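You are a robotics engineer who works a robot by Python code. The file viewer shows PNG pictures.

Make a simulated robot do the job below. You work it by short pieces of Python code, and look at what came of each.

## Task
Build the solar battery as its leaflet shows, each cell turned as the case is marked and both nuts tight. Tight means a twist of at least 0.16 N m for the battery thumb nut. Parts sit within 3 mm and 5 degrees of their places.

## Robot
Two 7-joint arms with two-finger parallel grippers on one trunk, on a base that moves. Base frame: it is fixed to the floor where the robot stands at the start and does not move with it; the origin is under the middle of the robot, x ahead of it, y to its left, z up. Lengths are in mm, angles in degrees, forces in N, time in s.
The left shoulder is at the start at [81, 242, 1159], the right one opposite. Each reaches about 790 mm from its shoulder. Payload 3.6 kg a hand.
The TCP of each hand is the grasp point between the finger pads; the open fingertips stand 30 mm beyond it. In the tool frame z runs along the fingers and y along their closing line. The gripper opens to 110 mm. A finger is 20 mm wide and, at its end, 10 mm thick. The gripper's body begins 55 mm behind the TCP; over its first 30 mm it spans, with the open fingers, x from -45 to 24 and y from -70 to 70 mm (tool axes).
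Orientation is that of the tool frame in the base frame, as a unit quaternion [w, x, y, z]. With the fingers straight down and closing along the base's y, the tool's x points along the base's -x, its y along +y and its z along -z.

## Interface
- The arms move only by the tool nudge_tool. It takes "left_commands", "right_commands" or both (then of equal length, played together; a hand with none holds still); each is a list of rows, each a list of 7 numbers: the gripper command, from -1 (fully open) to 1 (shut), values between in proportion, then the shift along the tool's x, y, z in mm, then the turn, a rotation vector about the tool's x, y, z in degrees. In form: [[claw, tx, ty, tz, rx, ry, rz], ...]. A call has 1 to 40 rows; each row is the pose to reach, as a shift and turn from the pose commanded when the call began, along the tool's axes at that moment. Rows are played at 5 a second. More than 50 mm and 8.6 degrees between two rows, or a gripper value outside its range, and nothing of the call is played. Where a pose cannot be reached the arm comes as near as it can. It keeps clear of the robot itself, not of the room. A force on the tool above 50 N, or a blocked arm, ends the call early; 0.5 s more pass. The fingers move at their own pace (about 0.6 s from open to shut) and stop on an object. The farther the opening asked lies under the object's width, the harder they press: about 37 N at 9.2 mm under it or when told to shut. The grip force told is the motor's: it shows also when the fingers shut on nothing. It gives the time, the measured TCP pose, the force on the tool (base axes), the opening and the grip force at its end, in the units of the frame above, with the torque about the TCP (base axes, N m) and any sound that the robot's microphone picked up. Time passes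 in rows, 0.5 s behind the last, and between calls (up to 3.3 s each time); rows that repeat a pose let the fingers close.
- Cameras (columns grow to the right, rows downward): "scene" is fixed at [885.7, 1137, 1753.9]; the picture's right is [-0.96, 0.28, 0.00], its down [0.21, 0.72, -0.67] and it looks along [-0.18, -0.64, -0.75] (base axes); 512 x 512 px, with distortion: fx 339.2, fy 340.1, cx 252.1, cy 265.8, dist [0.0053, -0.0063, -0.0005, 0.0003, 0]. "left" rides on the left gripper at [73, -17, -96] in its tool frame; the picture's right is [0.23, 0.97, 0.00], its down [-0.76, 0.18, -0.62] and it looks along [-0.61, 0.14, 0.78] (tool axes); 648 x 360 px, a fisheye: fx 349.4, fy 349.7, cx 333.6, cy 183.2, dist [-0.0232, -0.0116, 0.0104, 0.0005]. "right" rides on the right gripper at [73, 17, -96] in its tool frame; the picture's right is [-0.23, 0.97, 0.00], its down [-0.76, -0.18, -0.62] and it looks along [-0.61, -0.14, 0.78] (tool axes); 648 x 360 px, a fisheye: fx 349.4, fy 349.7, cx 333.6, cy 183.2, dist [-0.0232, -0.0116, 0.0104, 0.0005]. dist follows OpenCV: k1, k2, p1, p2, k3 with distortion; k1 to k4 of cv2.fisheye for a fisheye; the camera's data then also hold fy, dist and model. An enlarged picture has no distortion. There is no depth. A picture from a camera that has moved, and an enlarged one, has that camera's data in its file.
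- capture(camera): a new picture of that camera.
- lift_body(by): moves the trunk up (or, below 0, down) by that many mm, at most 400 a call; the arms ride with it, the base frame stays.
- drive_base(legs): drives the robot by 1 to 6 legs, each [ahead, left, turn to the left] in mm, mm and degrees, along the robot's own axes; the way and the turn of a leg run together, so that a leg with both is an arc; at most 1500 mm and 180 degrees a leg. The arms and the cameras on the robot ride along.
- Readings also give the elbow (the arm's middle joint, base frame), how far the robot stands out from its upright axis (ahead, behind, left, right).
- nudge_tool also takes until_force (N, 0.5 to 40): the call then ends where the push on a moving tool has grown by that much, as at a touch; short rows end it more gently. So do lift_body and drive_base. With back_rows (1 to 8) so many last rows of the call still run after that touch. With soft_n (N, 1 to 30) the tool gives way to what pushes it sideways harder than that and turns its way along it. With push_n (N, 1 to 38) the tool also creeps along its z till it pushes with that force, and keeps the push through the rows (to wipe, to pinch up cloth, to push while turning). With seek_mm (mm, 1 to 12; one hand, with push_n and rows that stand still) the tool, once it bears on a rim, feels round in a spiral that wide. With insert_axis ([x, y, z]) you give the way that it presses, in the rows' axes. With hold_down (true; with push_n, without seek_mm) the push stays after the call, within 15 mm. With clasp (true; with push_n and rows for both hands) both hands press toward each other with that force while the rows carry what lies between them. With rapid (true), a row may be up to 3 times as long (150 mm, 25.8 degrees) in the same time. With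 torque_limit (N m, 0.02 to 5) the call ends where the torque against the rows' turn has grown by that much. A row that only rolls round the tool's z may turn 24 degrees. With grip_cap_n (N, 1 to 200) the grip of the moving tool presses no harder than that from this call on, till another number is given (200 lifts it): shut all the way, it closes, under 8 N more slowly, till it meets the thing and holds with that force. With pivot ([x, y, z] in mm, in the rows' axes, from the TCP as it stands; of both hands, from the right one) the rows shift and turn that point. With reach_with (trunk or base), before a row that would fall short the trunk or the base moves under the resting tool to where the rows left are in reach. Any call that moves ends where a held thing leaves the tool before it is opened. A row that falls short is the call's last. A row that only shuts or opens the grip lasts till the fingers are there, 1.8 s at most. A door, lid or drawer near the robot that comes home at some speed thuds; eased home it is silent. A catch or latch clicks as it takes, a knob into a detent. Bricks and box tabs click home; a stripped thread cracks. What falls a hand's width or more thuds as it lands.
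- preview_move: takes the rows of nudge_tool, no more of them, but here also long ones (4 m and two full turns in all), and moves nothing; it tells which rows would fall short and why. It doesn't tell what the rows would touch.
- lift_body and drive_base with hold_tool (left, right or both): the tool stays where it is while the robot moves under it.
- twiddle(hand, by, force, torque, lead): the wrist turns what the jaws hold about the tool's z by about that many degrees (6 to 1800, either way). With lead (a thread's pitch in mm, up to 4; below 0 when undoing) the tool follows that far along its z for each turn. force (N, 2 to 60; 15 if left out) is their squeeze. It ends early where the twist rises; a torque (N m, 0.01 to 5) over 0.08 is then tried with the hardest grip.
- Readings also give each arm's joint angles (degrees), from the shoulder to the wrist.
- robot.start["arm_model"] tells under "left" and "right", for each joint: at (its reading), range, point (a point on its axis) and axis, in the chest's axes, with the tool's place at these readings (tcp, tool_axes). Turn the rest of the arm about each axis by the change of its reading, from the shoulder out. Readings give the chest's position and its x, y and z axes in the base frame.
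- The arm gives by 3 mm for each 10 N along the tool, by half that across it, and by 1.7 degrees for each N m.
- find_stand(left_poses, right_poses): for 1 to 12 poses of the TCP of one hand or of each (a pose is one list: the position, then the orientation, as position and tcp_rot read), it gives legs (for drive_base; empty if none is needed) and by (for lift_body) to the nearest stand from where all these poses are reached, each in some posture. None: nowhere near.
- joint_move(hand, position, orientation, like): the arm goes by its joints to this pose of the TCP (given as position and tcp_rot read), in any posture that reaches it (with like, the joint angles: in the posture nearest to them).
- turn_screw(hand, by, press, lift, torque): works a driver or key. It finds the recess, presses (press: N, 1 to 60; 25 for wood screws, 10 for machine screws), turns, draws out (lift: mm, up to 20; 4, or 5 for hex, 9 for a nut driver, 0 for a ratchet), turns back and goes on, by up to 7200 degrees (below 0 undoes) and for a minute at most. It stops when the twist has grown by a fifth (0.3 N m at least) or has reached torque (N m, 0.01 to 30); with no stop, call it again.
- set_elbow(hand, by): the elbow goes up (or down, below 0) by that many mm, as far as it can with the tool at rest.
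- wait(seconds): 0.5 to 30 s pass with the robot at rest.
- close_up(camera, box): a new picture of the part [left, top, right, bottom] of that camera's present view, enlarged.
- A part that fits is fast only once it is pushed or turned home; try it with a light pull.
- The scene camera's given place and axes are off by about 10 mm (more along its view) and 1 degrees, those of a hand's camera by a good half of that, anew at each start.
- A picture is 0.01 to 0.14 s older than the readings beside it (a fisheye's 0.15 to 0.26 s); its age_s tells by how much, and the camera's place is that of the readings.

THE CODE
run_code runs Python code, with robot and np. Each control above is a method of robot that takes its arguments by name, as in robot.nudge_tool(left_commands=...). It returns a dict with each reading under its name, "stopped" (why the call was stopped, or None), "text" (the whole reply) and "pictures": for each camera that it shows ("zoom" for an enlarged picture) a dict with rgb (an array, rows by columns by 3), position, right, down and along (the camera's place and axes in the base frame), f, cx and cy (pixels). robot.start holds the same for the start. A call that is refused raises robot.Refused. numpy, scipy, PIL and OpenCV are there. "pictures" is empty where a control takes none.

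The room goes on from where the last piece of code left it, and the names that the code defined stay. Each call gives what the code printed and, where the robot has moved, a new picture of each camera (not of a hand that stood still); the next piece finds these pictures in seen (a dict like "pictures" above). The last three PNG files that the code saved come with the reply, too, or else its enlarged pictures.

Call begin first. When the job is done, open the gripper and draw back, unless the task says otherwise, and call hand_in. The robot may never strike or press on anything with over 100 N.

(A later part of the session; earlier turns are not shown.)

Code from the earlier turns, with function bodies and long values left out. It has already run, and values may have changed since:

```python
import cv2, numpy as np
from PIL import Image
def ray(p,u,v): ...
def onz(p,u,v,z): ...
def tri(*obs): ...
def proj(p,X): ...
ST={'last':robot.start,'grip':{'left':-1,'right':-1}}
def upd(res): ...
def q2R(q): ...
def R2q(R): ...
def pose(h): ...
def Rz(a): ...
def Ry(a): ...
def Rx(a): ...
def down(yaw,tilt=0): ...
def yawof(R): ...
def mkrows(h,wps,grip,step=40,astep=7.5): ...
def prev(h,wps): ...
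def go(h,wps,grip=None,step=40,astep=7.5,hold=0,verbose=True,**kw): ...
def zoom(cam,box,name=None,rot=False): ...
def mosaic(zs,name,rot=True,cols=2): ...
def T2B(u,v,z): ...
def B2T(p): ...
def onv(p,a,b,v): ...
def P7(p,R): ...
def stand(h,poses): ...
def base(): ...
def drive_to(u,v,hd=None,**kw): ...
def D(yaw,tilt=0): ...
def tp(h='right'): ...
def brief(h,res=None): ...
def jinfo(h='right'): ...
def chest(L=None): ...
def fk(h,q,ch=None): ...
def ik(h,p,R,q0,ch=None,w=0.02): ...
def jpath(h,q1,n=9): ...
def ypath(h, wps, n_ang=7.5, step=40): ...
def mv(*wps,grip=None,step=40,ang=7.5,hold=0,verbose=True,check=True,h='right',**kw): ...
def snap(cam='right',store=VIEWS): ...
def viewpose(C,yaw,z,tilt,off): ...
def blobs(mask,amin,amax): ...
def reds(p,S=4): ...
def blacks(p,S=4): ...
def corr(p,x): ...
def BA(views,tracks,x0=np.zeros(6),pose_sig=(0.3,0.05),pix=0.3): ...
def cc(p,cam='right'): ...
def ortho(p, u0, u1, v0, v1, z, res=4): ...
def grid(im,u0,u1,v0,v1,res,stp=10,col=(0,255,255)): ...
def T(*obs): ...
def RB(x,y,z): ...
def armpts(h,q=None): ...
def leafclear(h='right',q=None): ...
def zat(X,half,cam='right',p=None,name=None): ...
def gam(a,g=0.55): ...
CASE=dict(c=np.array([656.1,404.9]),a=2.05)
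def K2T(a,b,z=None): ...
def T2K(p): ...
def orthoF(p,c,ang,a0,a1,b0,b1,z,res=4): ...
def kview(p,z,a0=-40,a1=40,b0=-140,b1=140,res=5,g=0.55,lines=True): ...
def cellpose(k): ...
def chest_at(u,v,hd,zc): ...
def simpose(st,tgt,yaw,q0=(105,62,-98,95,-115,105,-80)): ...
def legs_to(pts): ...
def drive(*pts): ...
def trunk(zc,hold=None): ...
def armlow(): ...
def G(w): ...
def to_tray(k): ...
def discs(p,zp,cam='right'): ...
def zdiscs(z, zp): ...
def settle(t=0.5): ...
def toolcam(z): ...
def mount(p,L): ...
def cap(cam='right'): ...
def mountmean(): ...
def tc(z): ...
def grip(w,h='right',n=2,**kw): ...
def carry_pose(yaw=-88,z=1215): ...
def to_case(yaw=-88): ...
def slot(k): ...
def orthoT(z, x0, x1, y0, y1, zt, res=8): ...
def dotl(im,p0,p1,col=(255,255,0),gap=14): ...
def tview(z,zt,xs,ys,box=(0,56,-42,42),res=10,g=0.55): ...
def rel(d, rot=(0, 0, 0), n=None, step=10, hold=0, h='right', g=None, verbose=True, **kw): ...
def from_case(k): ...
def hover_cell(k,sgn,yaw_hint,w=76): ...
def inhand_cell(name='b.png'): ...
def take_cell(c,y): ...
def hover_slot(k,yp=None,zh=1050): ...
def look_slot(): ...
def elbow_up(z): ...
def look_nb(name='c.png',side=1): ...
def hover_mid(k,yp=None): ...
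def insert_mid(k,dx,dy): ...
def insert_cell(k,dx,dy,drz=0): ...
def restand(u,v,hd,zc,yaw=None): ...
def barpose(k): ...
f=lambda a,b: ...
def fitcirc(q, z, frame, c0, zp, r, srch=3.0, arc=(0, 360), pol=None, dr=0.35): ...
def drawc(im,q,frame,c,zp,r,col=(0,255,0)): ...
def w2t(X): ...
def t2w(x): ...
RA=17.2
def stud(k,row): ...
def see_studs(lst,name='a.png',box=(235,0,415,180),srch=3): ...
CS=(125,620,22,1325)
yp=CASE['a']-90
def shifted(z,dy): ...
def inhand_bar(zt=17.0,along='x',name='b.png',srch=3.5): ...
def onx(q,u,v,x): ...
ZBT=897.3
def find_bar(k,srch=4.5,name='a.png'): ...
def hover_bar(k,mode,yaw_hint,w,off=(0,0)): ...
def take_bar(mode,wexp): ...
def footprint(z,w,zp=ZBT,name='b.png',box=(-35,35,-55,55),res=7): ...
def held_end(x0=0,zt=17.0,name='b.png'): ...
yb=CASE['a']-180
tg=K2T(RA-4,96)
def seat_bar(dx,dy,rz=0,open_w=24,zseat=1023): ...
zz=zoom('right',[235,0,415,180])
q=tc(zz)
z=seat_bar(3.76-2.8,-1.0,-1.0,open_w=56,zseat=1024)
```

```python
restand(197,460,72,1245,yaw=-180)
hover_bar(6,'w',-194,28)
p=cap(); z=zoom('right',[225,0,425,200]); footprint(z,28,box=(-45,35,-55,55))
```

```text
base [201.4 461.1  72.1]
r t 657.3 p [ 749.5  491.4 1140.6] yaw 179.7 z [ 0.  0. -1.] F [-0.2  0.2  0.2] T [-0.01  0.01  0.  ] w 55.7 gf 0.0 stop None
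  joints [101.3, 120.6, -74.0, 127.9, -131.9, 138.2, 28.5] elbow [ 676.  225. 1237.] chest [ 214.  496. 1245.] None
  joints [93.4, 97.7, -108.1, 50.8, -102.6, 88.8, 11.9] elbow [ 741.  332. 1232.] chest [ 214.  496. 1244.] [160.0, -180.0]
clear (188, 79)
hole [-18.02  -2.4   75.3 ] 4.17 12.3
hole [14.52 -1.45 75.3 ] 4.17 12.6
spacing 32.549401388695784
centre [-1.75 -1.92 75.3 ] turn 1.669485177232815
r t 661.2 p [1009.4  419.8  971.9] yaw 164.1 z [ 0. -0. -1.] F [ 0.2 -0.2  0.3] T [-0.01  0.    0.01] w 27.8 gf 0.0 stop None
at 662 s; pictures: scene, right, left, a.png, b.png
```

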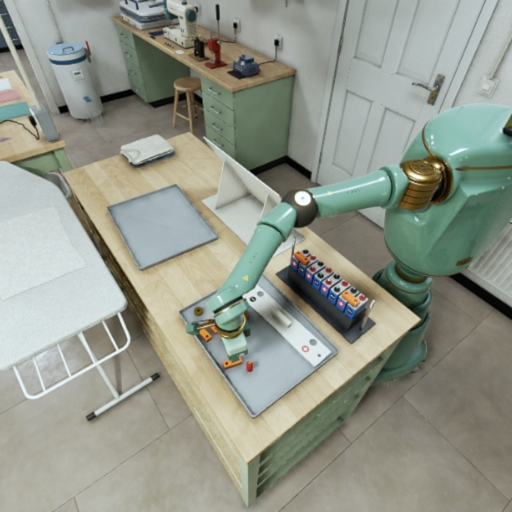

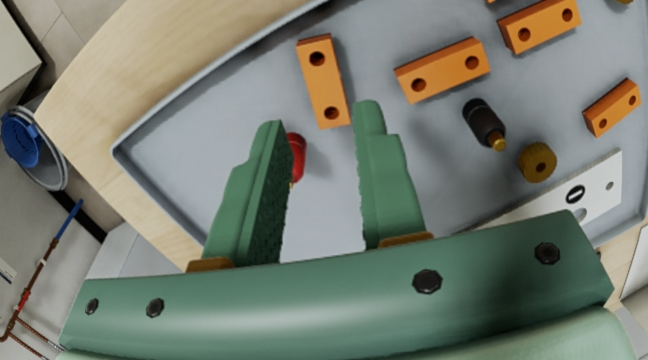

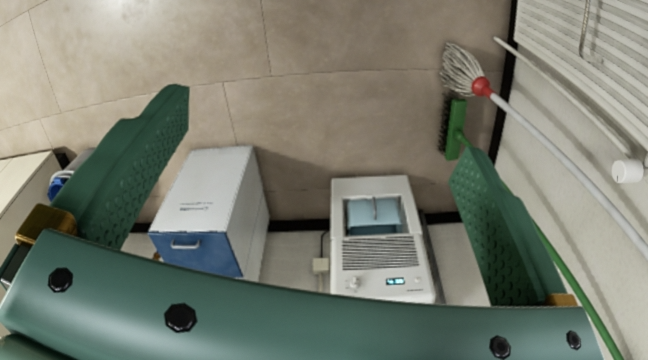

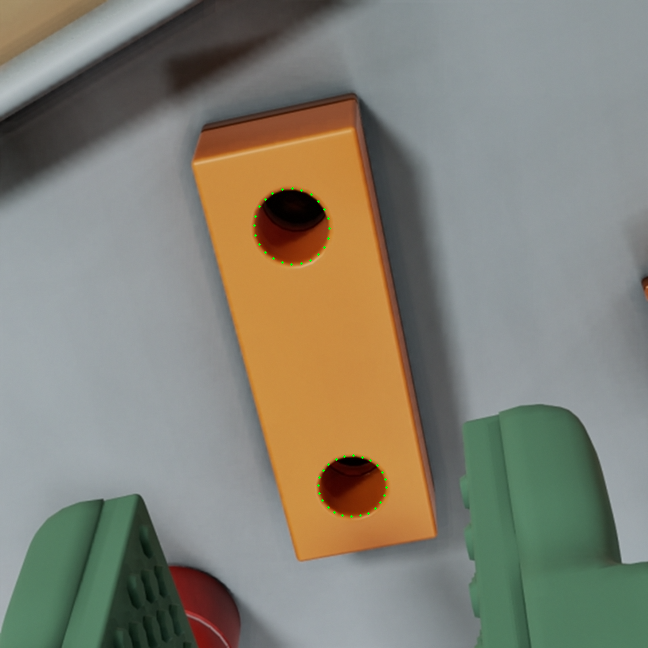

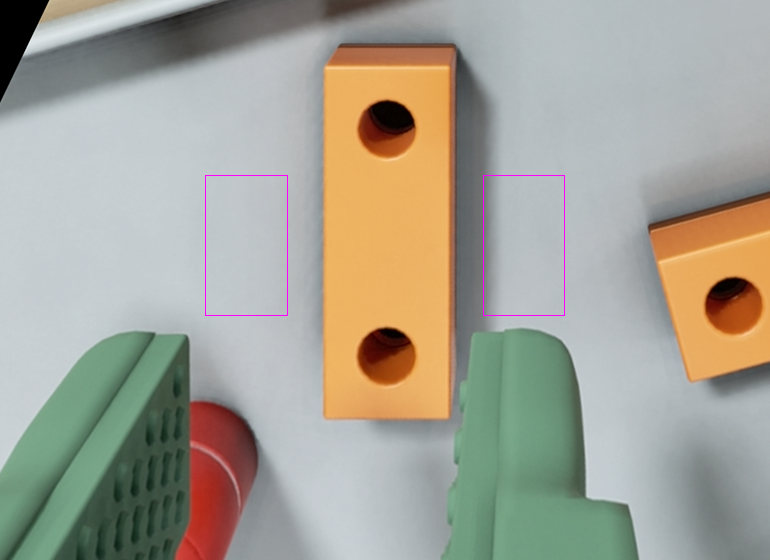

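```python
WP=(775,530,1130)
def held_w(name='b.png'):
    p=cap(); z=zoom('right',[245,70,405,230]); q=tc(z); im=z['rgb'].copy(); H=[]; zt=17.0+ST.get('dz',0)
    for s_ in (16.3,-16.3):
        cc_,r_,sc=fitcirc(q,z,'t',(s_,0),zt,4.3,3.5,pol=1); drawc(im,q,'t',cc_,zt,r_); H.append(np.r_[cc_,zt])
    print('held',H,'spacing %.2f'%np.linalg.norm(H[0]-H[1]),'centre',(H[0]+H[1])/2); Image.fromarray(im).save(name); return (H[0]+H[1])/2
def over_w(k,row):
    # bar on cells k and k+1
    tg=K2T(RA*row,(4-k)*32)
    mv((*tg,1120,yp),(*tg,1068,yp),verbose=False); jinfo()
    return see_studs([(k,row),(k,-row),(k+1,-row)] if row>0 else [(k,row)])
take_bar('w',17)
hc=held_w()
restand(*CS,yaw=-88)
S_=over_w(5,1)
```

```text
r t 666.5 p [1008.2  420.   916.4] yaw 164.1 z [ 0. -0. -1.] F [-0.4 -0.8  0.6] T [ 0.03 -0.01 -0.01] w 27.8 gf 0.0 stop None
  joints [87.4, 91.2, -122.1, 45.0, -79.6, 74.1, 13.6] elbow [ 751.  361. 1226.] chest [ 214.  496. 1244.] [150.0, -180.0]
clear (211, 69)
r t 667.4 p [1008.1  419.7  916.7] yaw 164.1 z [ 0. -0. -1.] F [-0.7 -0.7  1.8] T [-0.02 -0.08 -0.04] w 16.8 gf 37.0 stop None
r t 668.7 p [1008.   419.   964.7] yaw 164.1 z [-0. -0. -1.] F [ 0.3 -0.5  0.1] T [-0.02  0.02 -0.01] w 16.8 gf 37.3 stop None
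held [array([17.3 , -0.12, 17.  ]), array([-15.66,  -0.14,  17.  ])] spacing 32.96 centre [ 0.82 -0.13 17.  ]
base [123.8 619.6  22. ]
r t 686.5 p [ 775.5  529.2 1129.3] yaw -88.2 z [ 0.  0. -1.] F [-0.2 -0.5  0.7] T [-0.03  0.01 -0.01] w 16.8 gf 37.2 stop None
  joints [87.5, 40.0, -81.4, 64.6, -133.4, 113.6, -82.8] elbow [ 556.  338. 1307.] chest [ 141.  626. 1329.] None
  joints [74.0, 73.9, -79.7, 99.7, -127.3, 100.0, -75.1] elbow [ 461.  184. 1298.] chest [ 140.  626. 1329.] [270.0, -100.0]
r t 688.8 p [ 675.7  372.1 1070.3] yaw -88.0 z [ 0.  0. -1.] F [-0.6 -0.2  0. ] T [0.   0.   0.01] w 16.8 gf 37.1 stop None
stud 5 1 [16.29 -1.37] vs model [-0.98 -0.  ] r 3.09 sc 12.7 zt 67.6
stud 5 -1 [ 16.71 -35.97] vs model [-0.54 -0.2 ] r 2.82 sc 5.9 zt 67.6
stud 6 -1 [-16.55 -36.13] vs model [-1.8  -0.38] r 2.82 sc 5.4 zt 67.5
at 689 s; pictures: scene, right, left, b.png, a.png
```

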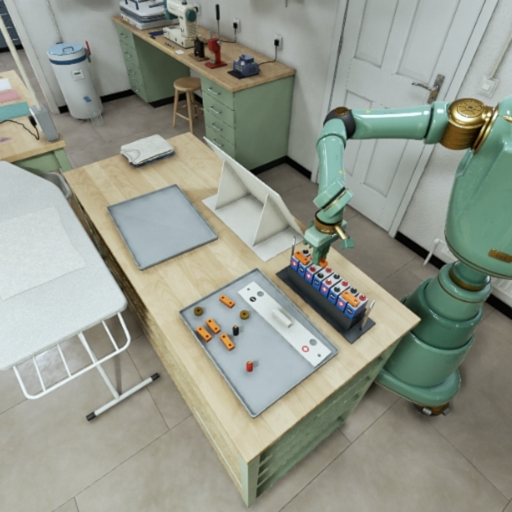

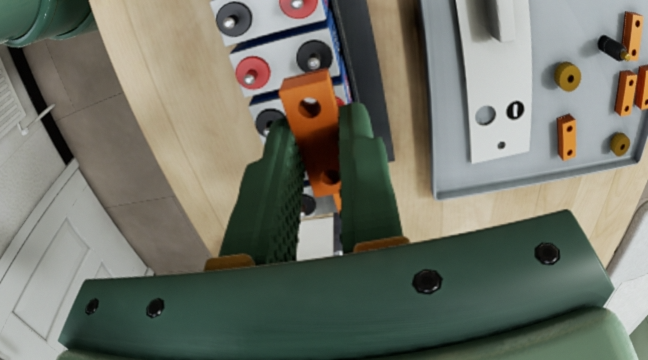

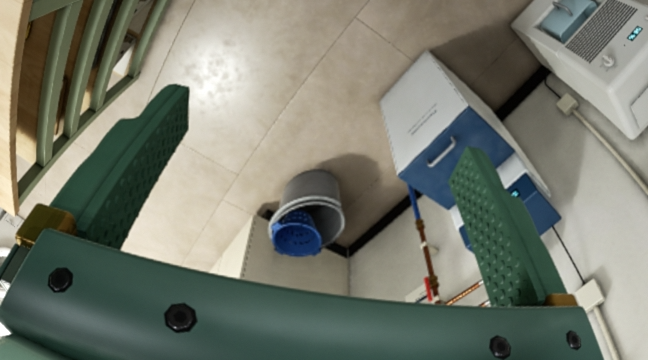

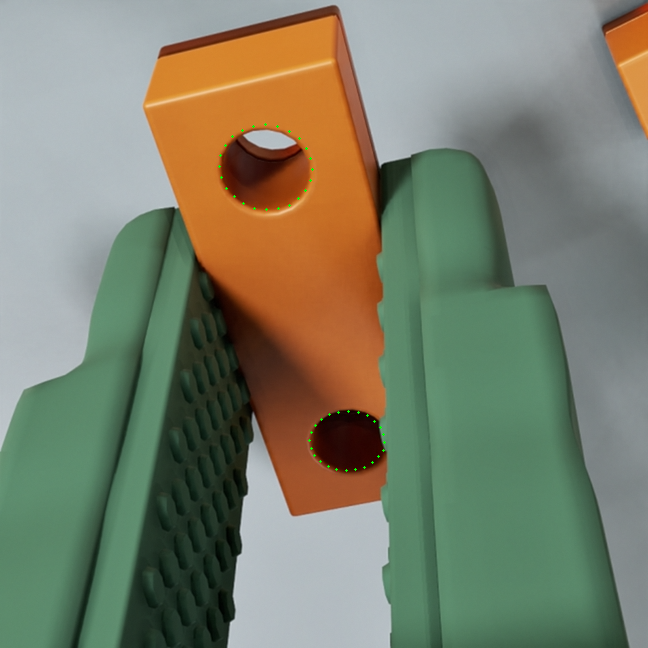

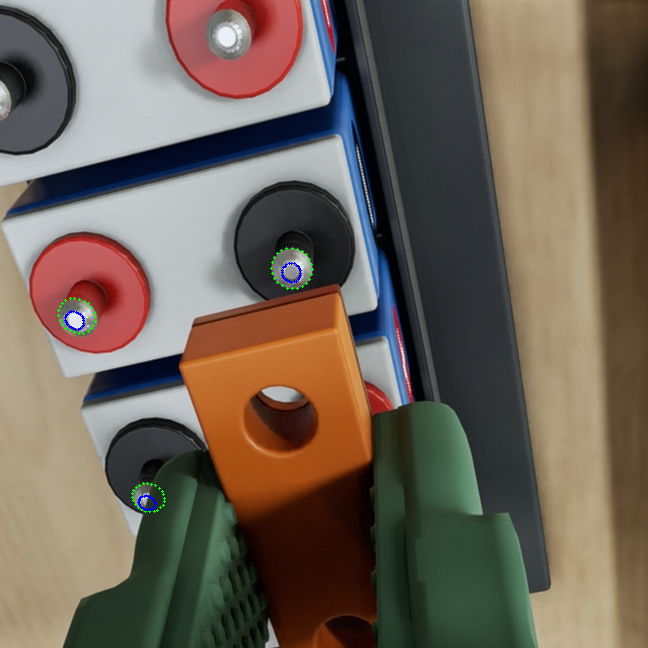

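```python
d=S_[0]-np.array([16,0])-hc[:2]; print(d)
z=seat_bar(d[0],d[1])
restand(197,450,70,1255,yaw=-90)
hover_bar(3,'w',-90,26,off=(-3,0))
p=cap(); z=zoom('right',[225,0,425,200]); footprint(z,26,box=(-45,35,-55,55))
```

```text
[-0.53 -1.24]
r t 690.3 p [ 672.8  373.3 1037.2] yaw -87.8 z [ 0. -0. -1.] F [ 0.9  0.6 -0.5] T [ 0.04 -0.01 -0.02] w 16.8 gf 37.1 stop None
r t 694.0 p [ 674.3  372.8 1023.7] yaw -87.8 z [ 0. -0. -1.] F [-0.6  0.4  1.1] T [ 0.07 -0.01  0.01] w 16.8 gf 36.9 stop stopped in row 16 (right hand): the force on the tool changed by as much as was asked; the commanded pose now lies on the row's line, as far along as the tool got
r t 694.5 p [ 674.2  372.3 1023.7] yaw -87.8 z [ 0.  0. -1.] F [-0.5 -0.1  1.7] T [0.04 0.03 0.05] w 16.8 gf 36.9 stop None
r t 695.5 p [ 674.2  372.4 1023.6] yaw -88.0 z [ 0.  0. -1.] F [-1.2 -0.6  8.7] T [0.07 0.06 0.02] w 16.8 gf 36.8 stop None
r t 696.7 p [ 672.7  371.8 1022.9] yaw -87.8 z [ 0. -0. -1.] F [-0.1  0.4  0.2] T [ 0.02 -0.02  0.  ] w 23.7 gf 0.1 stop None
r t 697.7 p [ 674.5  373.7 1068.2] yaw -87.8 z [ 0. -0. -1.] F [ 0.4 -0.6 -0.2] T [ 0.01 -0.01 -0.01] w 23.7 gf 0.0 stop None
base [199.7 448.4  70.4]
r t 713.2 p [ 774.7  532.8 1130.3] yaw -90.2 z [ 0. -0. -1.] F [-0.4  0.   0.4] T [0. 0. 0.] w 23.7 gf 0.1 stop None
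  joints [82.1, 108.8, -67.3, 119.1, -122.0, 119.6, -48.4] elbow [ 705.  254. 1284.] chest [ 210.  484. 1256.] None
  joints [85.9, 101.9, -106.3, 57.4, -98.0, 83.2, -90.4] elbow [ 724.  282. 1251.] chest [ 211.  485. 1257.] [260.0, -80.0]
clear (154, 98)
hole [13.28 -0.62 74.76] 4.17 13.2
hole [-19.3   -0.65  74.87] 4.17 12.7
spacing 32.58245107867202
centre [-3.01 -0.64 74.82] turn 0.06331162461580675
r t 716.8 p [985.7 361.5 971.4] yaw -90.9 z [-0.01 -0.   -1.  ] F [ 0.1 -0.   0.5] T [-0.   -0.01  0.01] w 25.8 gf 0.1 stop None
at 717 s; pictures: scene, right, left, d.png, a.png, b.png
```

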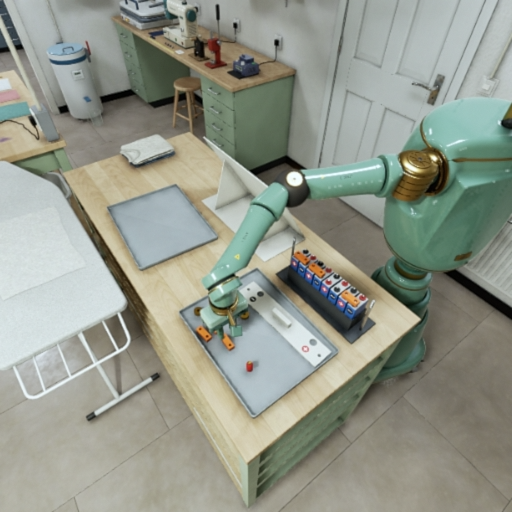

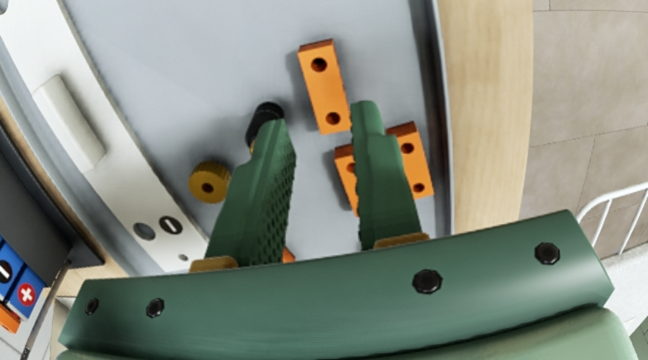

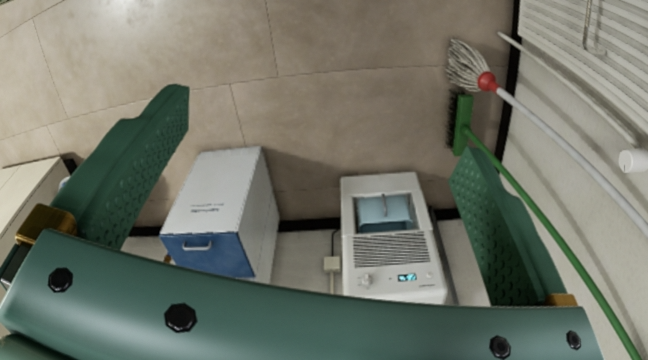

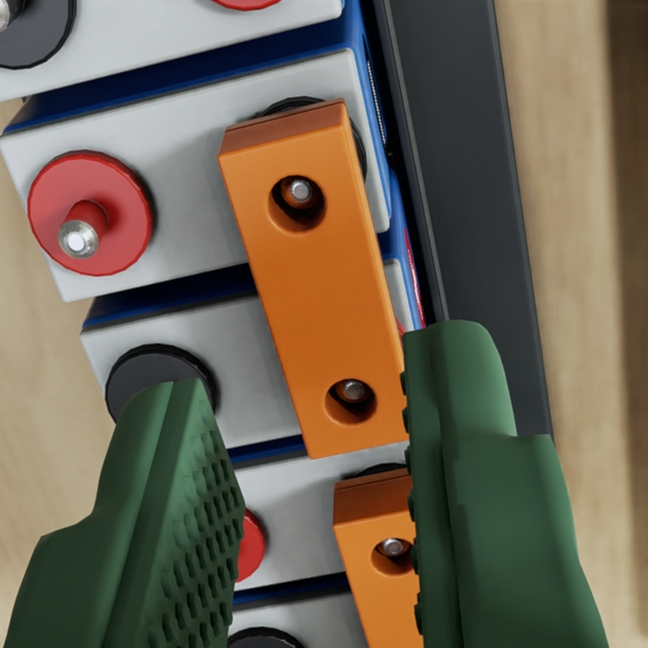

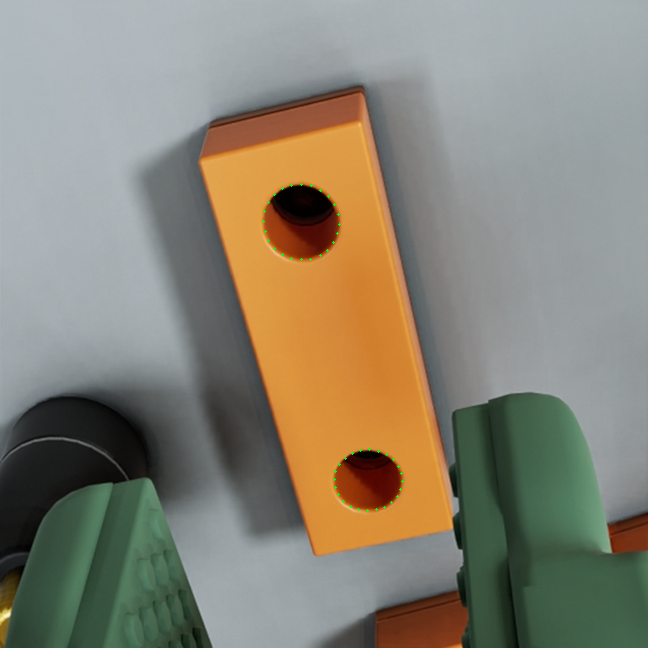

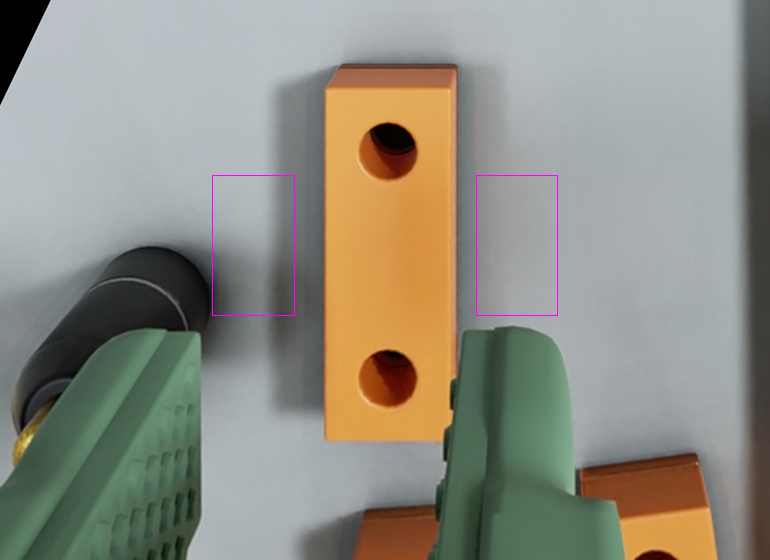

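```python
rel((2,1.3,0))
take_bar('w',17)
def held_w(x0=0,name='b.png'):
    p=cap(); z=zoom('right',[245,70,405,230]); q=tc(z); im=z['rgb'].copy(); H=[]; zt=17.0
    for s_ in (16.3,-16.3):
        cc_,r_,sc=fitcirc(q,z,'t',(x0+s_,0),zt,4.3,3.5,pol=1); drawc(im,q,'t',cc_,zt,r_); H.append(np.r_[cc_,zt])
    print('held',H,'spacing %.2f'%np.linalg.norm(H[0]-H[1]),'centre',(H[0]+H[1])/2); Image.fromarray(im).save(name); return (H[0]+H[1])/2
hc=held_w(-5)
restand(*CS,yaw=-88)
def over_w(k,row,x0=0):
    tg=K2T(RA*row,(4-k)*32-x0)
    mv((*tg,1120,yp),(*tg,1068,yp),verbose=False); jinfo()
    return see_studs([(k,row),(k,-row)] if row>0 else [(k,row)])
S_=over_w(3,1,hc[0])
```

```text
r t 718.0 p [987.9 363.2 971.5] yaw -90.8 z [-0.01 -0.   -1.  ] F [-0.4  0.6 -0.1] T [-0.01 -0.03 -0.01] w 25.8 gf 0.0 stop None
r t 722.7 p [988.9 363.  913.9] yaw -90.8 z [-0.01 -0.   -1.  ] F [0.2 0.  0.4] T [-0.03 -0.05  0.01] w 25.8 gf 0.3 stop None
  joints [84.2, 94.7, -122.1, 50.4, -77.8, 69.4, -91.4] elbow [ 738.  314. 1240.] chest [ 211.  485. 1257.] [260.0, -80.0]
clear (174, 85)
r t 723.6 p [988.6 362.8 915.2] yaw -90.8 z [-0.01 -0.   -1.  ] F [-0.5 -0.8  0.1] T [-0.04  0.01  0.  ] w 17.0 gf 37.3 stop None
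r t 724.9 p [987.2 362.1 965.6] yaw -90.8 z [-0.01 -0.01 -1.  ] F [ 0.2  0.  -0.1] T [ 0.02  0.02 -0.02] w 16.9 gf 37.0 stop None
held [array([11.84,  0.1 , 17.  ]), array([-21.2 ,  -0.36,  17.  ])] spacing 33.04 centre [-4.68 -0.13 17.  ]
base [123.  624.3  22. ]
r t 740.8 p [ 776.4  529.9 1127.3] yaw -88.1 z [ 0.  0. -1.] F [-0.3 -0.4 -0.6] T [-0.   -0.01 -0.04] w 16.9 gf 37.2 stop None
  joints [86.2, 40.3, -78.9, 64.6, -135.4, 114.8, -84.3] elbow [ 553.  341. 1304.] chest [ 140.  632. 1328.] None
  joints [72.6, 65.4, -76.1, 100.7, -132.3, 105.3, -68.5] elbow [ 489.  215. 1279.] chest [ 141.  630. 1328.] [260.0, -110.0]
r t 742.9 p [ 671.5  442.2 1070.2] yaw -88.1 z [-0. -0. -1.] F [-0.2  0.3 -0.5] T [-0.02 -0.    0.  ] w 16.9 gf 36.7 stop None
stud 3 1 [11.4  -0.01] vs model [ 0.14 -0.52] r 3.09 sc 12.6 zt 67.5
stud 3 -1 [  9.43 -34.57] vs model [-1.72 -0.68] r 2.91 sc 5.4 zt 67.5
at 743 s; pictures: scene, right, left, b.png, a.png
```

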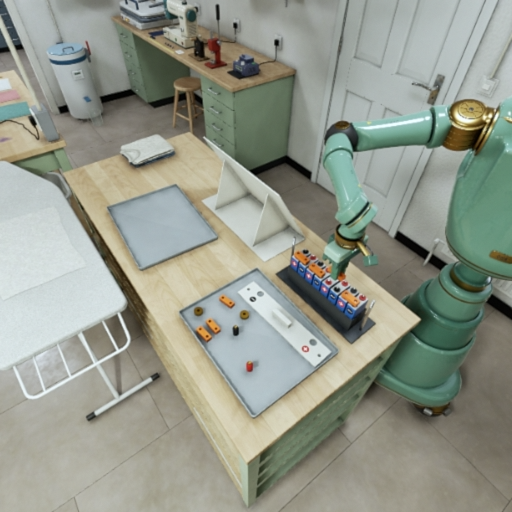

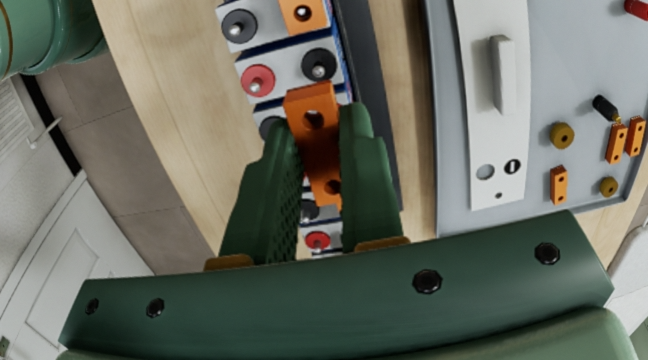

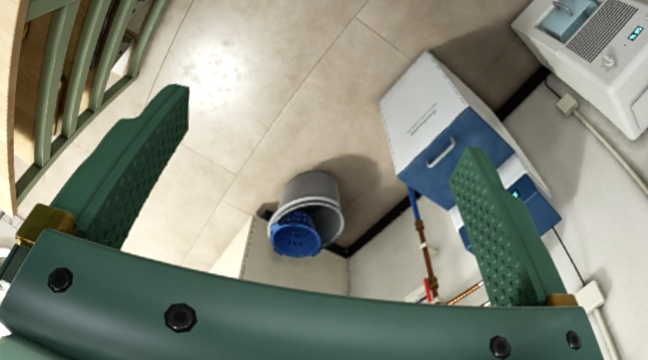

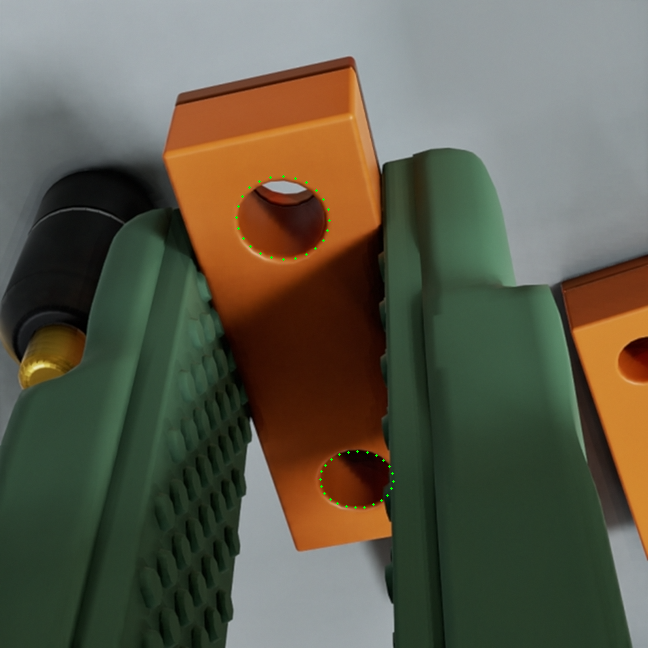

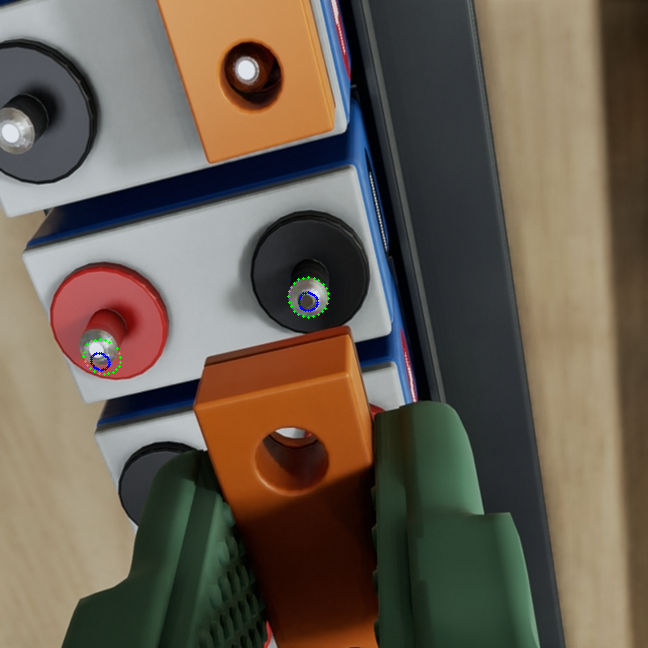

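```python
d=S_[0]-np.array([16,0])-hc[:2]; print(d)
z=seat_bar(d[0],d[1])
restand(203,410,76,1310,yaw=-172); print(leafclear())
mv((985,340,1110,-172)); jinfo(); print(leafclear())
trunk(1215,'right'); jinfo(); print(leafclear())
c,ph=barpose(5)
for zz_ in (972,915): prev('right',[(T2B(*c,zz_),D(-172))])
```

```text
[0.08 0.12]
r t 744.3 p [ 672.7  441.4 1036.9] yaw -88.1 z [-0. -0. -1.] F [-0.5  0.5 -0.5] T [-0.07 -0.01  0.03] w 16.9 gf 36.8 stop None
r t 748.2 p [ 671.3  441.9 1022.8] yaw -88.1 z [-0. -0. -1.] F [0.5 0.5 0.7] T [0.   0.   0.02] w 16.9 gf 37.1 stop stopped in row 17 (right hand): the force on the tool changed by as much as was asked; the commanded pose now lies on the row's line, as far along as the tool got
r t 748.8 p [ 671.3  441.9 1022.8] yaw -88.1 z [-0. -0. -1.] F [-0.1 -0.7  2.4] T [-0.04 -0.02 -0.01] w 16.9 gf 36.9 stop None
r t 749.8 p [ 671.1  441.7 1022.8] yaw -88.1 z [ 0. -0. -1.] F [ 0.9 -1.8  6.7] T [-0.04 -0.01 -0.03] w 16.9 gf 37.4 stop None
r t 751.1 p [ 670.4  441.7 1022.8] yaw -88.0 z [-0. -0. -1.] F [-0.3  0.  -0.6] T [-0.    0.02 -0.01] w 24.2 gf 0.0 stop None
r t 752.3 p [ 671.8  442.  1066.4] yaw -88.0 z [ 0.  0. -1.] F [ 0.1 -0.5 -0.4] T [0.03 0.02 0.  ] w 24.2 gf 0.1 stop None
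base [203.2 410.3  75.5]
r t 769.6 p [ 776.3  531.7 1132.1] yaw -171.8 z [ 0.  0. -1.] F [0.8 0.9 0.3] T [-0.01  0.03  0.  ] w 24.2 gf 0.0 stop None
  joints [64.9, 110.5, -67.7, 118.5, -113.4, 97.4, 47.1] elbow [ 725.  246. 1360.] chest [ 208.  431. 1313.] None
(220, 157)
r t 771.8 p [ 986.   340.3 1110.2] yaw -171.8 z [ 0.  0. -1.] F [-1.3  0.6 -0.4] T [-0.01  0.    0.02] w 24.2 gf 0.0 stop None
  joints [62.4, 112.1, -83.0, 63.8, -96.2, 90.3, -9.6] elbow [ 717.  242. 1360.] chest [ 208.  432. 1311.] [180.0, -160.0]
(217, 155)
  joints [56.2, 118.8, -67.3, 62.2, -99.6, 104.3, -19.0] elbow [ 708.  255. 1308.] chest [ 213.  453. 1217.] None
(171, 59)
every row is in reach
every row is in reach
at 774 s; pictures: scene, right, left, d.png
```

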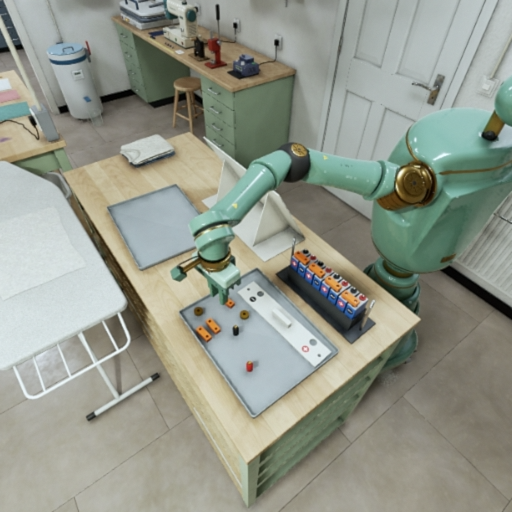

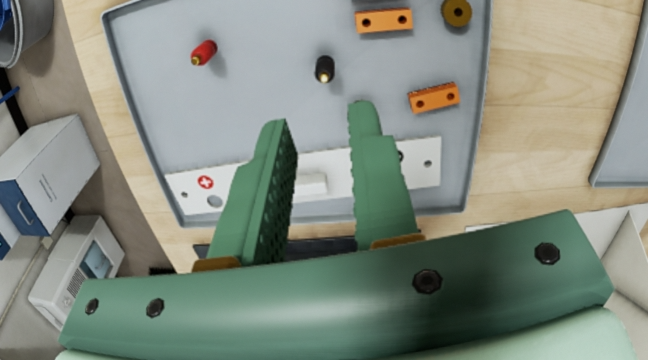

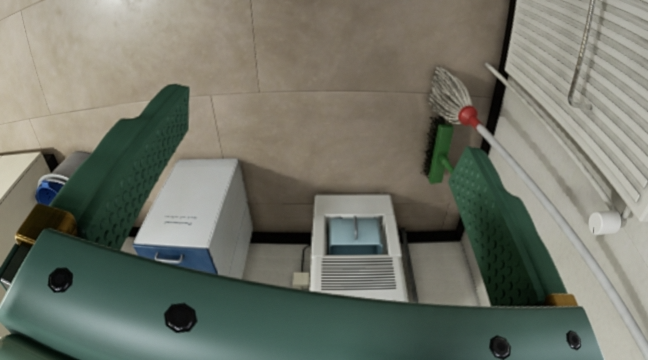

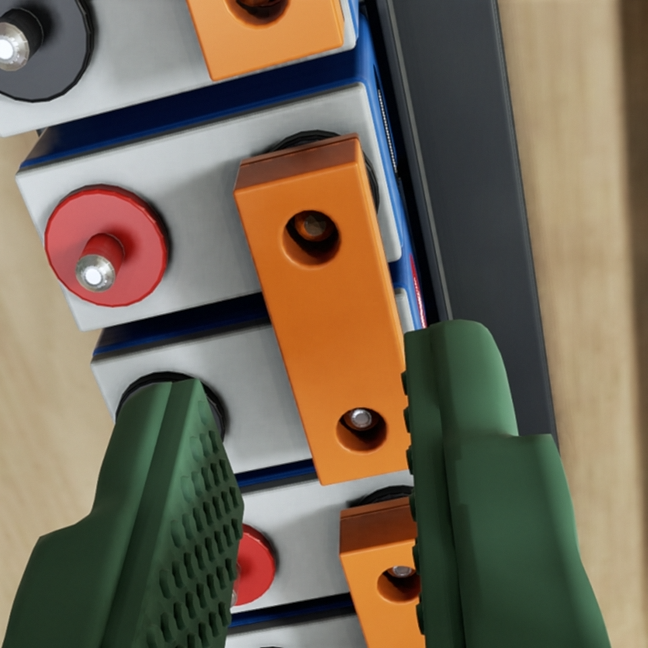

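```python
hover_bar(5,'e',-172,57)
p=cap(); z=zoom('right',[225,0,425,200]); footprint(z,57,box=(-45,35,-55,55))
```

```text
joints [74.5, 102.7, -102.0, 36.7, -85.5, 89.2, -29.2] elbow [ 745.  297. 1226.] chest [ 214.  454. 1217.] [200.0, -140.0]
clear (154, 59)
hole [ -0.49 -18.92  75.54] 4.17 11.9
hole [-0.85 13.44 75.64] 4.17 11.6
spacing 32.36574465296423
centre [-0.67 -2.74 75.59] turn 0.6333907980899767
r t 776.8 p [1025.3  298.2  973.5] yaw -172.7 z [-0. -0. -1.] F [-0.7 -0.2 -0.3] T [-0.01  0.    0.03] w 57.0 gf 0.0 stop None
at 777 s; pictures: scene, right, a.png, b.png
```

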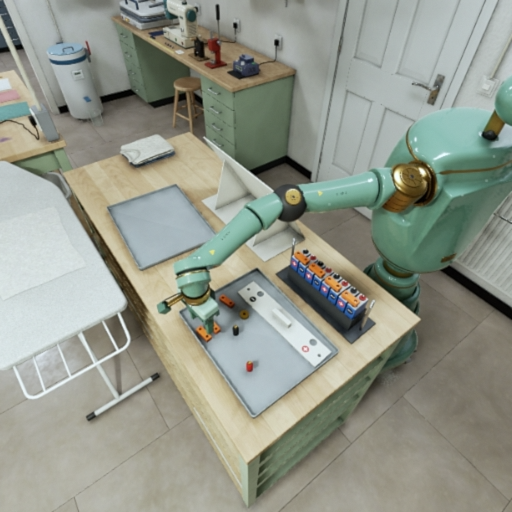

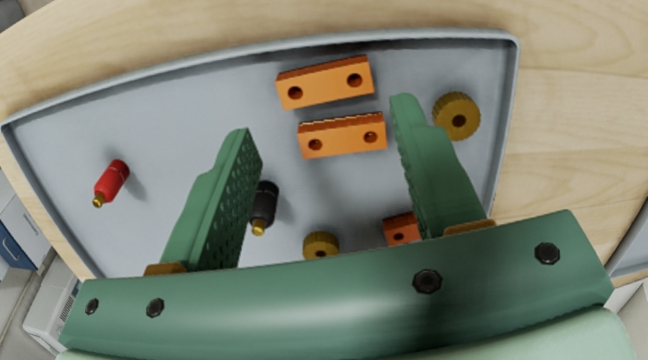

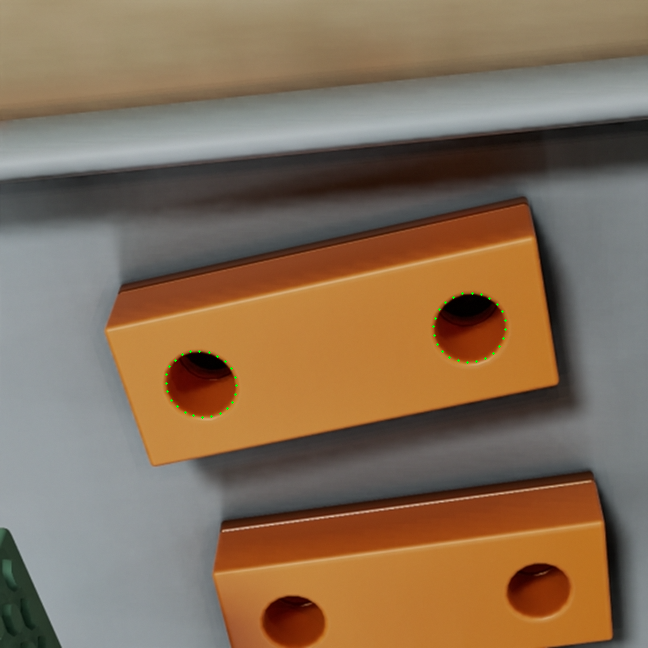

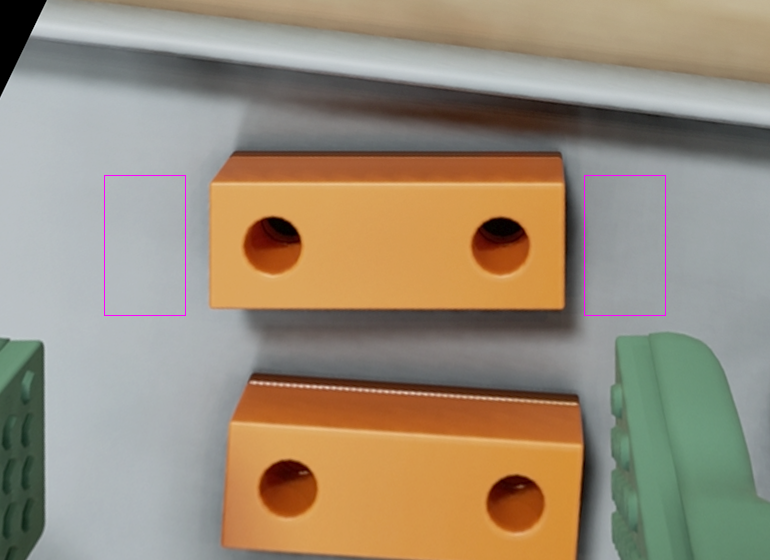

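```python
take_bar('e',49.5)
HH=held_end(0)
p0=tp()[0]; mv((990,330,1080,ST['yaw'])); trunk(1320,'right'); jinfo(); print(leafclear())
restand(*CS,yaw=-178)
tg=K2T(-RA,0)
mv((*tg,1120,yb),(*tg,1068,yb)); jinfo()
S_=see_studs([(4,-1),(5,-1)])
```

```text
r t 781.9 p [1025.4  297.8  914.6] yaw -172.7 z [-0. -0. -1.] F [-0.4  0.7  0.2] T [ 0.01 -0.    0.01] w 57.0 gf 0.0 stop None
  joints [81.4, 95.2, -131.0, 30.4, -59.6, 78.8, -31.3] elbow [ 753.  324. 1197.] chest [ 214.  455. 1219.] [200.0, -140.0]
clear (172, 45)
r t 782.8 p [1025.4  297.1  913.7] yaw -172.7 z [-0. -0. -1.] F [1.5 0.8 1.5] T [ 0.08 -0.03 -0.01] w 48.7 gf 37.0 stop None
r t 784.1 p [1024.5  297.3  963.7] yaw -172.7 z [-0.01 -0.01 -1.  ] F [-0.9  0.  -0.1] T [-0.02 -0.02 -0.03] w 48.7 gf 37.1 stop None
r t 784.6 p [1024.7  297.8  963.9] yaw -172.7 z [-0.01 -0.   -1.  ] F [ 1.1 -0.2 -0.3] T [ 0.03  0.01 -0.02] w 48.7 gf 36.5 stop None
held [array([-0.5 , 16.16, 17.  ]), array([ -0.42, -16.62,  17.  ])] spacing 32.78 centre [-0.46 -0.23 17.  ]
r t 785.9 p [ 989.7  330.5 1079.8] yaw -172.6 z [ 0. -0. -1.] F [ 0.5 -0.6 -1.2] T [ 0.01 -0.03  0.02] w 48.7 gf 37.2 stop None
  joints [67.7, 109.9, -91.3, 60.9, -94.6, 86.0, -9.0] elbow [ 722.  246. 1347.] chest [ 209.  432. 1313.] None
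(207, 157)
base [123.  619.   21.9]
r t 803.0 p [ 775.2  527.5 1131.8] yaw -178.6 z [-0.  0. -1.] F [-0.3 -1.1  0.1] T [ 0.01 -0.03  0.03] w 48.7 gf 36.3 stop None
  joints [81.3, 38.2, -65.8, 64.9, -150.1, 126.0, -1.0] elbow [ 552.  349. 1274.] chest [ 142.  629. 1319.] None
r t 804.9 p [ 638.1  404.4 1069.1] yaw -178.0 z [-0. -0. -1.] F [ 0.   0.3 -0.7] T [ 0.02 -0.02  0.01] w 48.7 gf 36.4 stop None
  joints [60.6, 72.7, -62.6, 109.8, -135.1, 109.0, 19.6] elbow [ 459.  177. 1266.] chest [ 142.  628. 1319.] [170.0, -200.0]
r t 805.4 p [ 636.8  405.3 1068. ] yaw -178.0 z [-0. -0. -1.] F [-0.6 -0.4  0.4] T [0.02 0.02 0.01] w 48.7 gf 36.9 stop None
stud 4 -1 [ -0.25 -16.54] vs model [-2.32 -1.5 ] r 3.00 sc 11.9 zt 65.2
stud 5 -1 [ 0.31 15.7 ] vs model [-1.78 -1.26] r 2.82 sc 6.8 zt 65.4
at 805 s; pictures: scene, right, left, b.png, a.png
```

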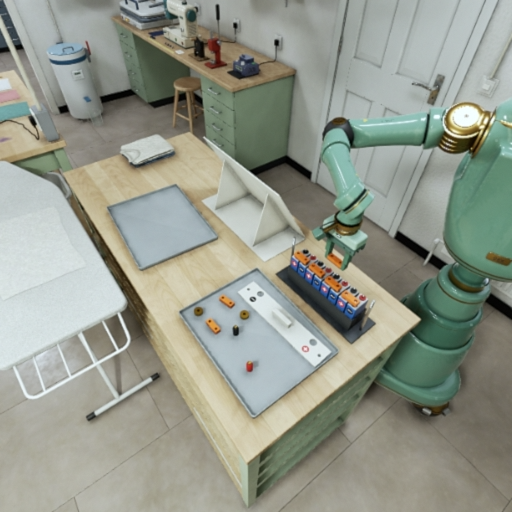

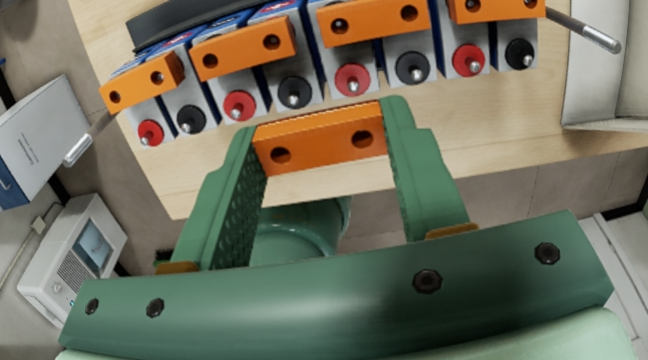

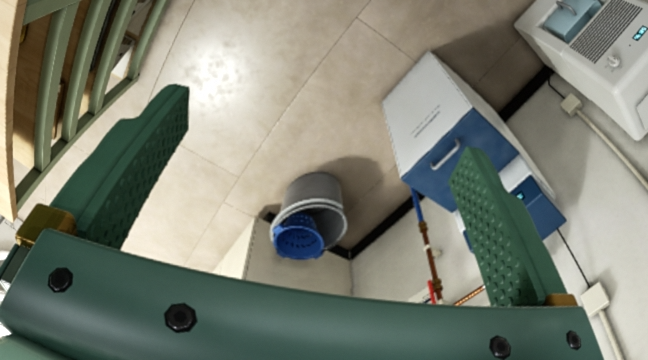

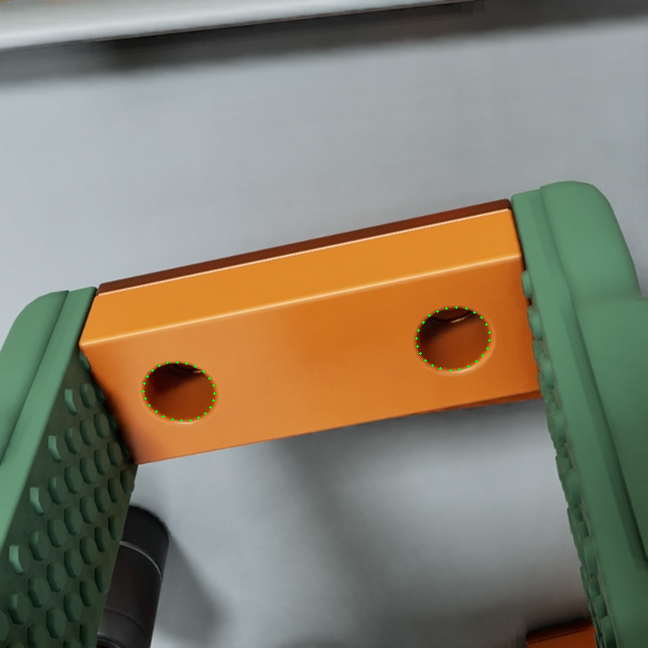

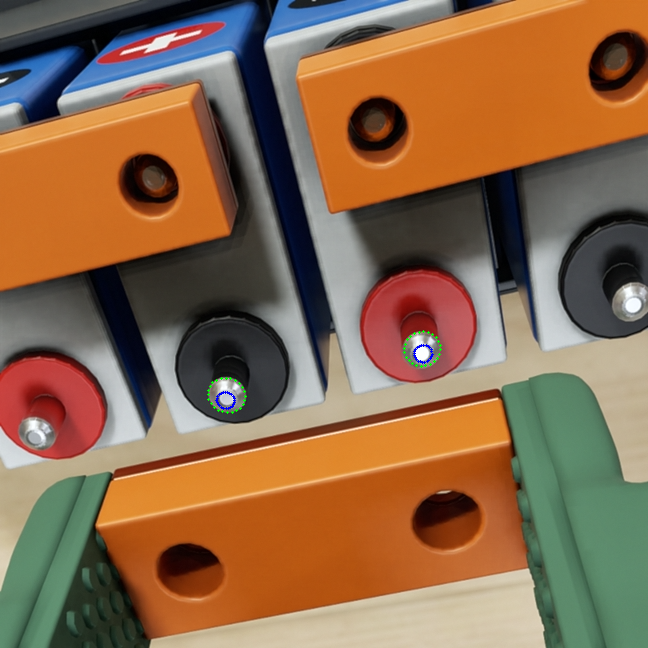

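```python
z=seat_bar(-0.1,-0.3,-0.6,open_w=55)
restand(200,420,73,1310,yaw=-90); print(leafclear())
mv((985,330,1100,-90)); trunk(1255,'right'); jinfo(); print(leafclear())
hover_bar(4,'w',-90,30)
p=cap(); z=zoom('right',[225,0,425,200]); footprint(z,30,box=(-45,35,-55,55))
```

```text
r t 806.8 p [ 639.4  404.  1039.8] yaw -177.6 z [-0. -0. -1.] F [-0.1  0.3  0. ] T [ 0.01  0.01 -0.03] w 48.7 gf 36.9 stop None
r t 811.0 p [ 639.1  405.2 1021.7] yaw -177.6 z [-0. -0. -1.] F [-0.6 -0.5  1.1] T [-0.01  0.    0.  ] w 48.7 gf 37.1 stop stopped in row 19 (right hand): the force on the tool changed by as much as was asked; the commanded pose now lies on the row's line, as far along as the tool got
r t 811.5 p [ 639.1  405.2 1021.7] yaw -177.6 z [-0. -0. -1.] F [ 0.3 -0.   1.1] T [0.04 0.05 0.03] w 48.7 gf 36.7 stop None
r t 812.5 p [ 639.2  405.4 1021.7] yaw -177.6 z [-0. -0. -1.] F [-1.2 -1.4  8.4] T [ 0.03  0.08 -0.01] w 48.7 gf 37.4 stop None
r t 813.9 p [ 638.5  404.1 1021.7] yaw -177.6 z [-0. -0. -1.] F [ 0.3 -0.1  0. ] T [ 0.01 -0.03  0.03] w 54.7 gf 0.1 stop None
r t 815.0 p [ 638.1  404.1 1066.8] yaw -177.6 z [-0. -0. -1.] F [0.  0.3 0.6] T [0.   0.01 0.01] w 54.7 gf 0.1 stop None
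base [199.1 424.4  72.6]
r t 830.9 p [ 775.9  532.1 1131.1] yaw -89.9 z [-0.  0. -1.] F [-0.1  0.6  0. ] T [ 0.04 -0.04  0.01] w 54.7 gf 0.1 stop None
  joints [81.5, 105.2, -79.9, 117.7, -121.3, 105.7, -38.3] elbow [ 722.  247. 1331.] chest [ 207.  442. 1316.] None
(194, 160)
r t 833.5 p [ 984.9  330.4 1099.6] yaw -89.9 z [-0.  0. -1.] F [-0.5 -0.1 -0.5] T [ 0.02 -0.01 -0.02] w 54.7 gf 0.0 stop None
  joints [73.6, 111.3, -76.5, 62.6, -113.5, 106.0, -99.0] elbow [ 709.  232. 1298.] chest [ 211.  453. 1259.] None
(156, 103)
  joints [88.4, 106.6, -111.4, 52.3, -94.1, 82.2, -102.5] elbow [ 721.  249. 1256.] chest [ 210.  455. 1260.] [270.0, -70.0]
clear (132, 100)
hole [17.96 -2.23 74.94] 4.17 13.2
hole [-14.5   -2.19  74.86] 4.17 12.3
spacing 32.46035209170512
centre [ 1.73 -2.21 74.9 ] turn -0.07557066114952704
r t 837.9 p [990.9 290.7 970.5] yaw -86.7 z [ 0. -0. -1.] F [ 0.2 -0.6 -0.8] T [-0.05 -0.04  0.  ] w 29.6 gf 0.1 stop None
at 838 s; pictures: scene, right, left, d.png, a.png, b.png
```

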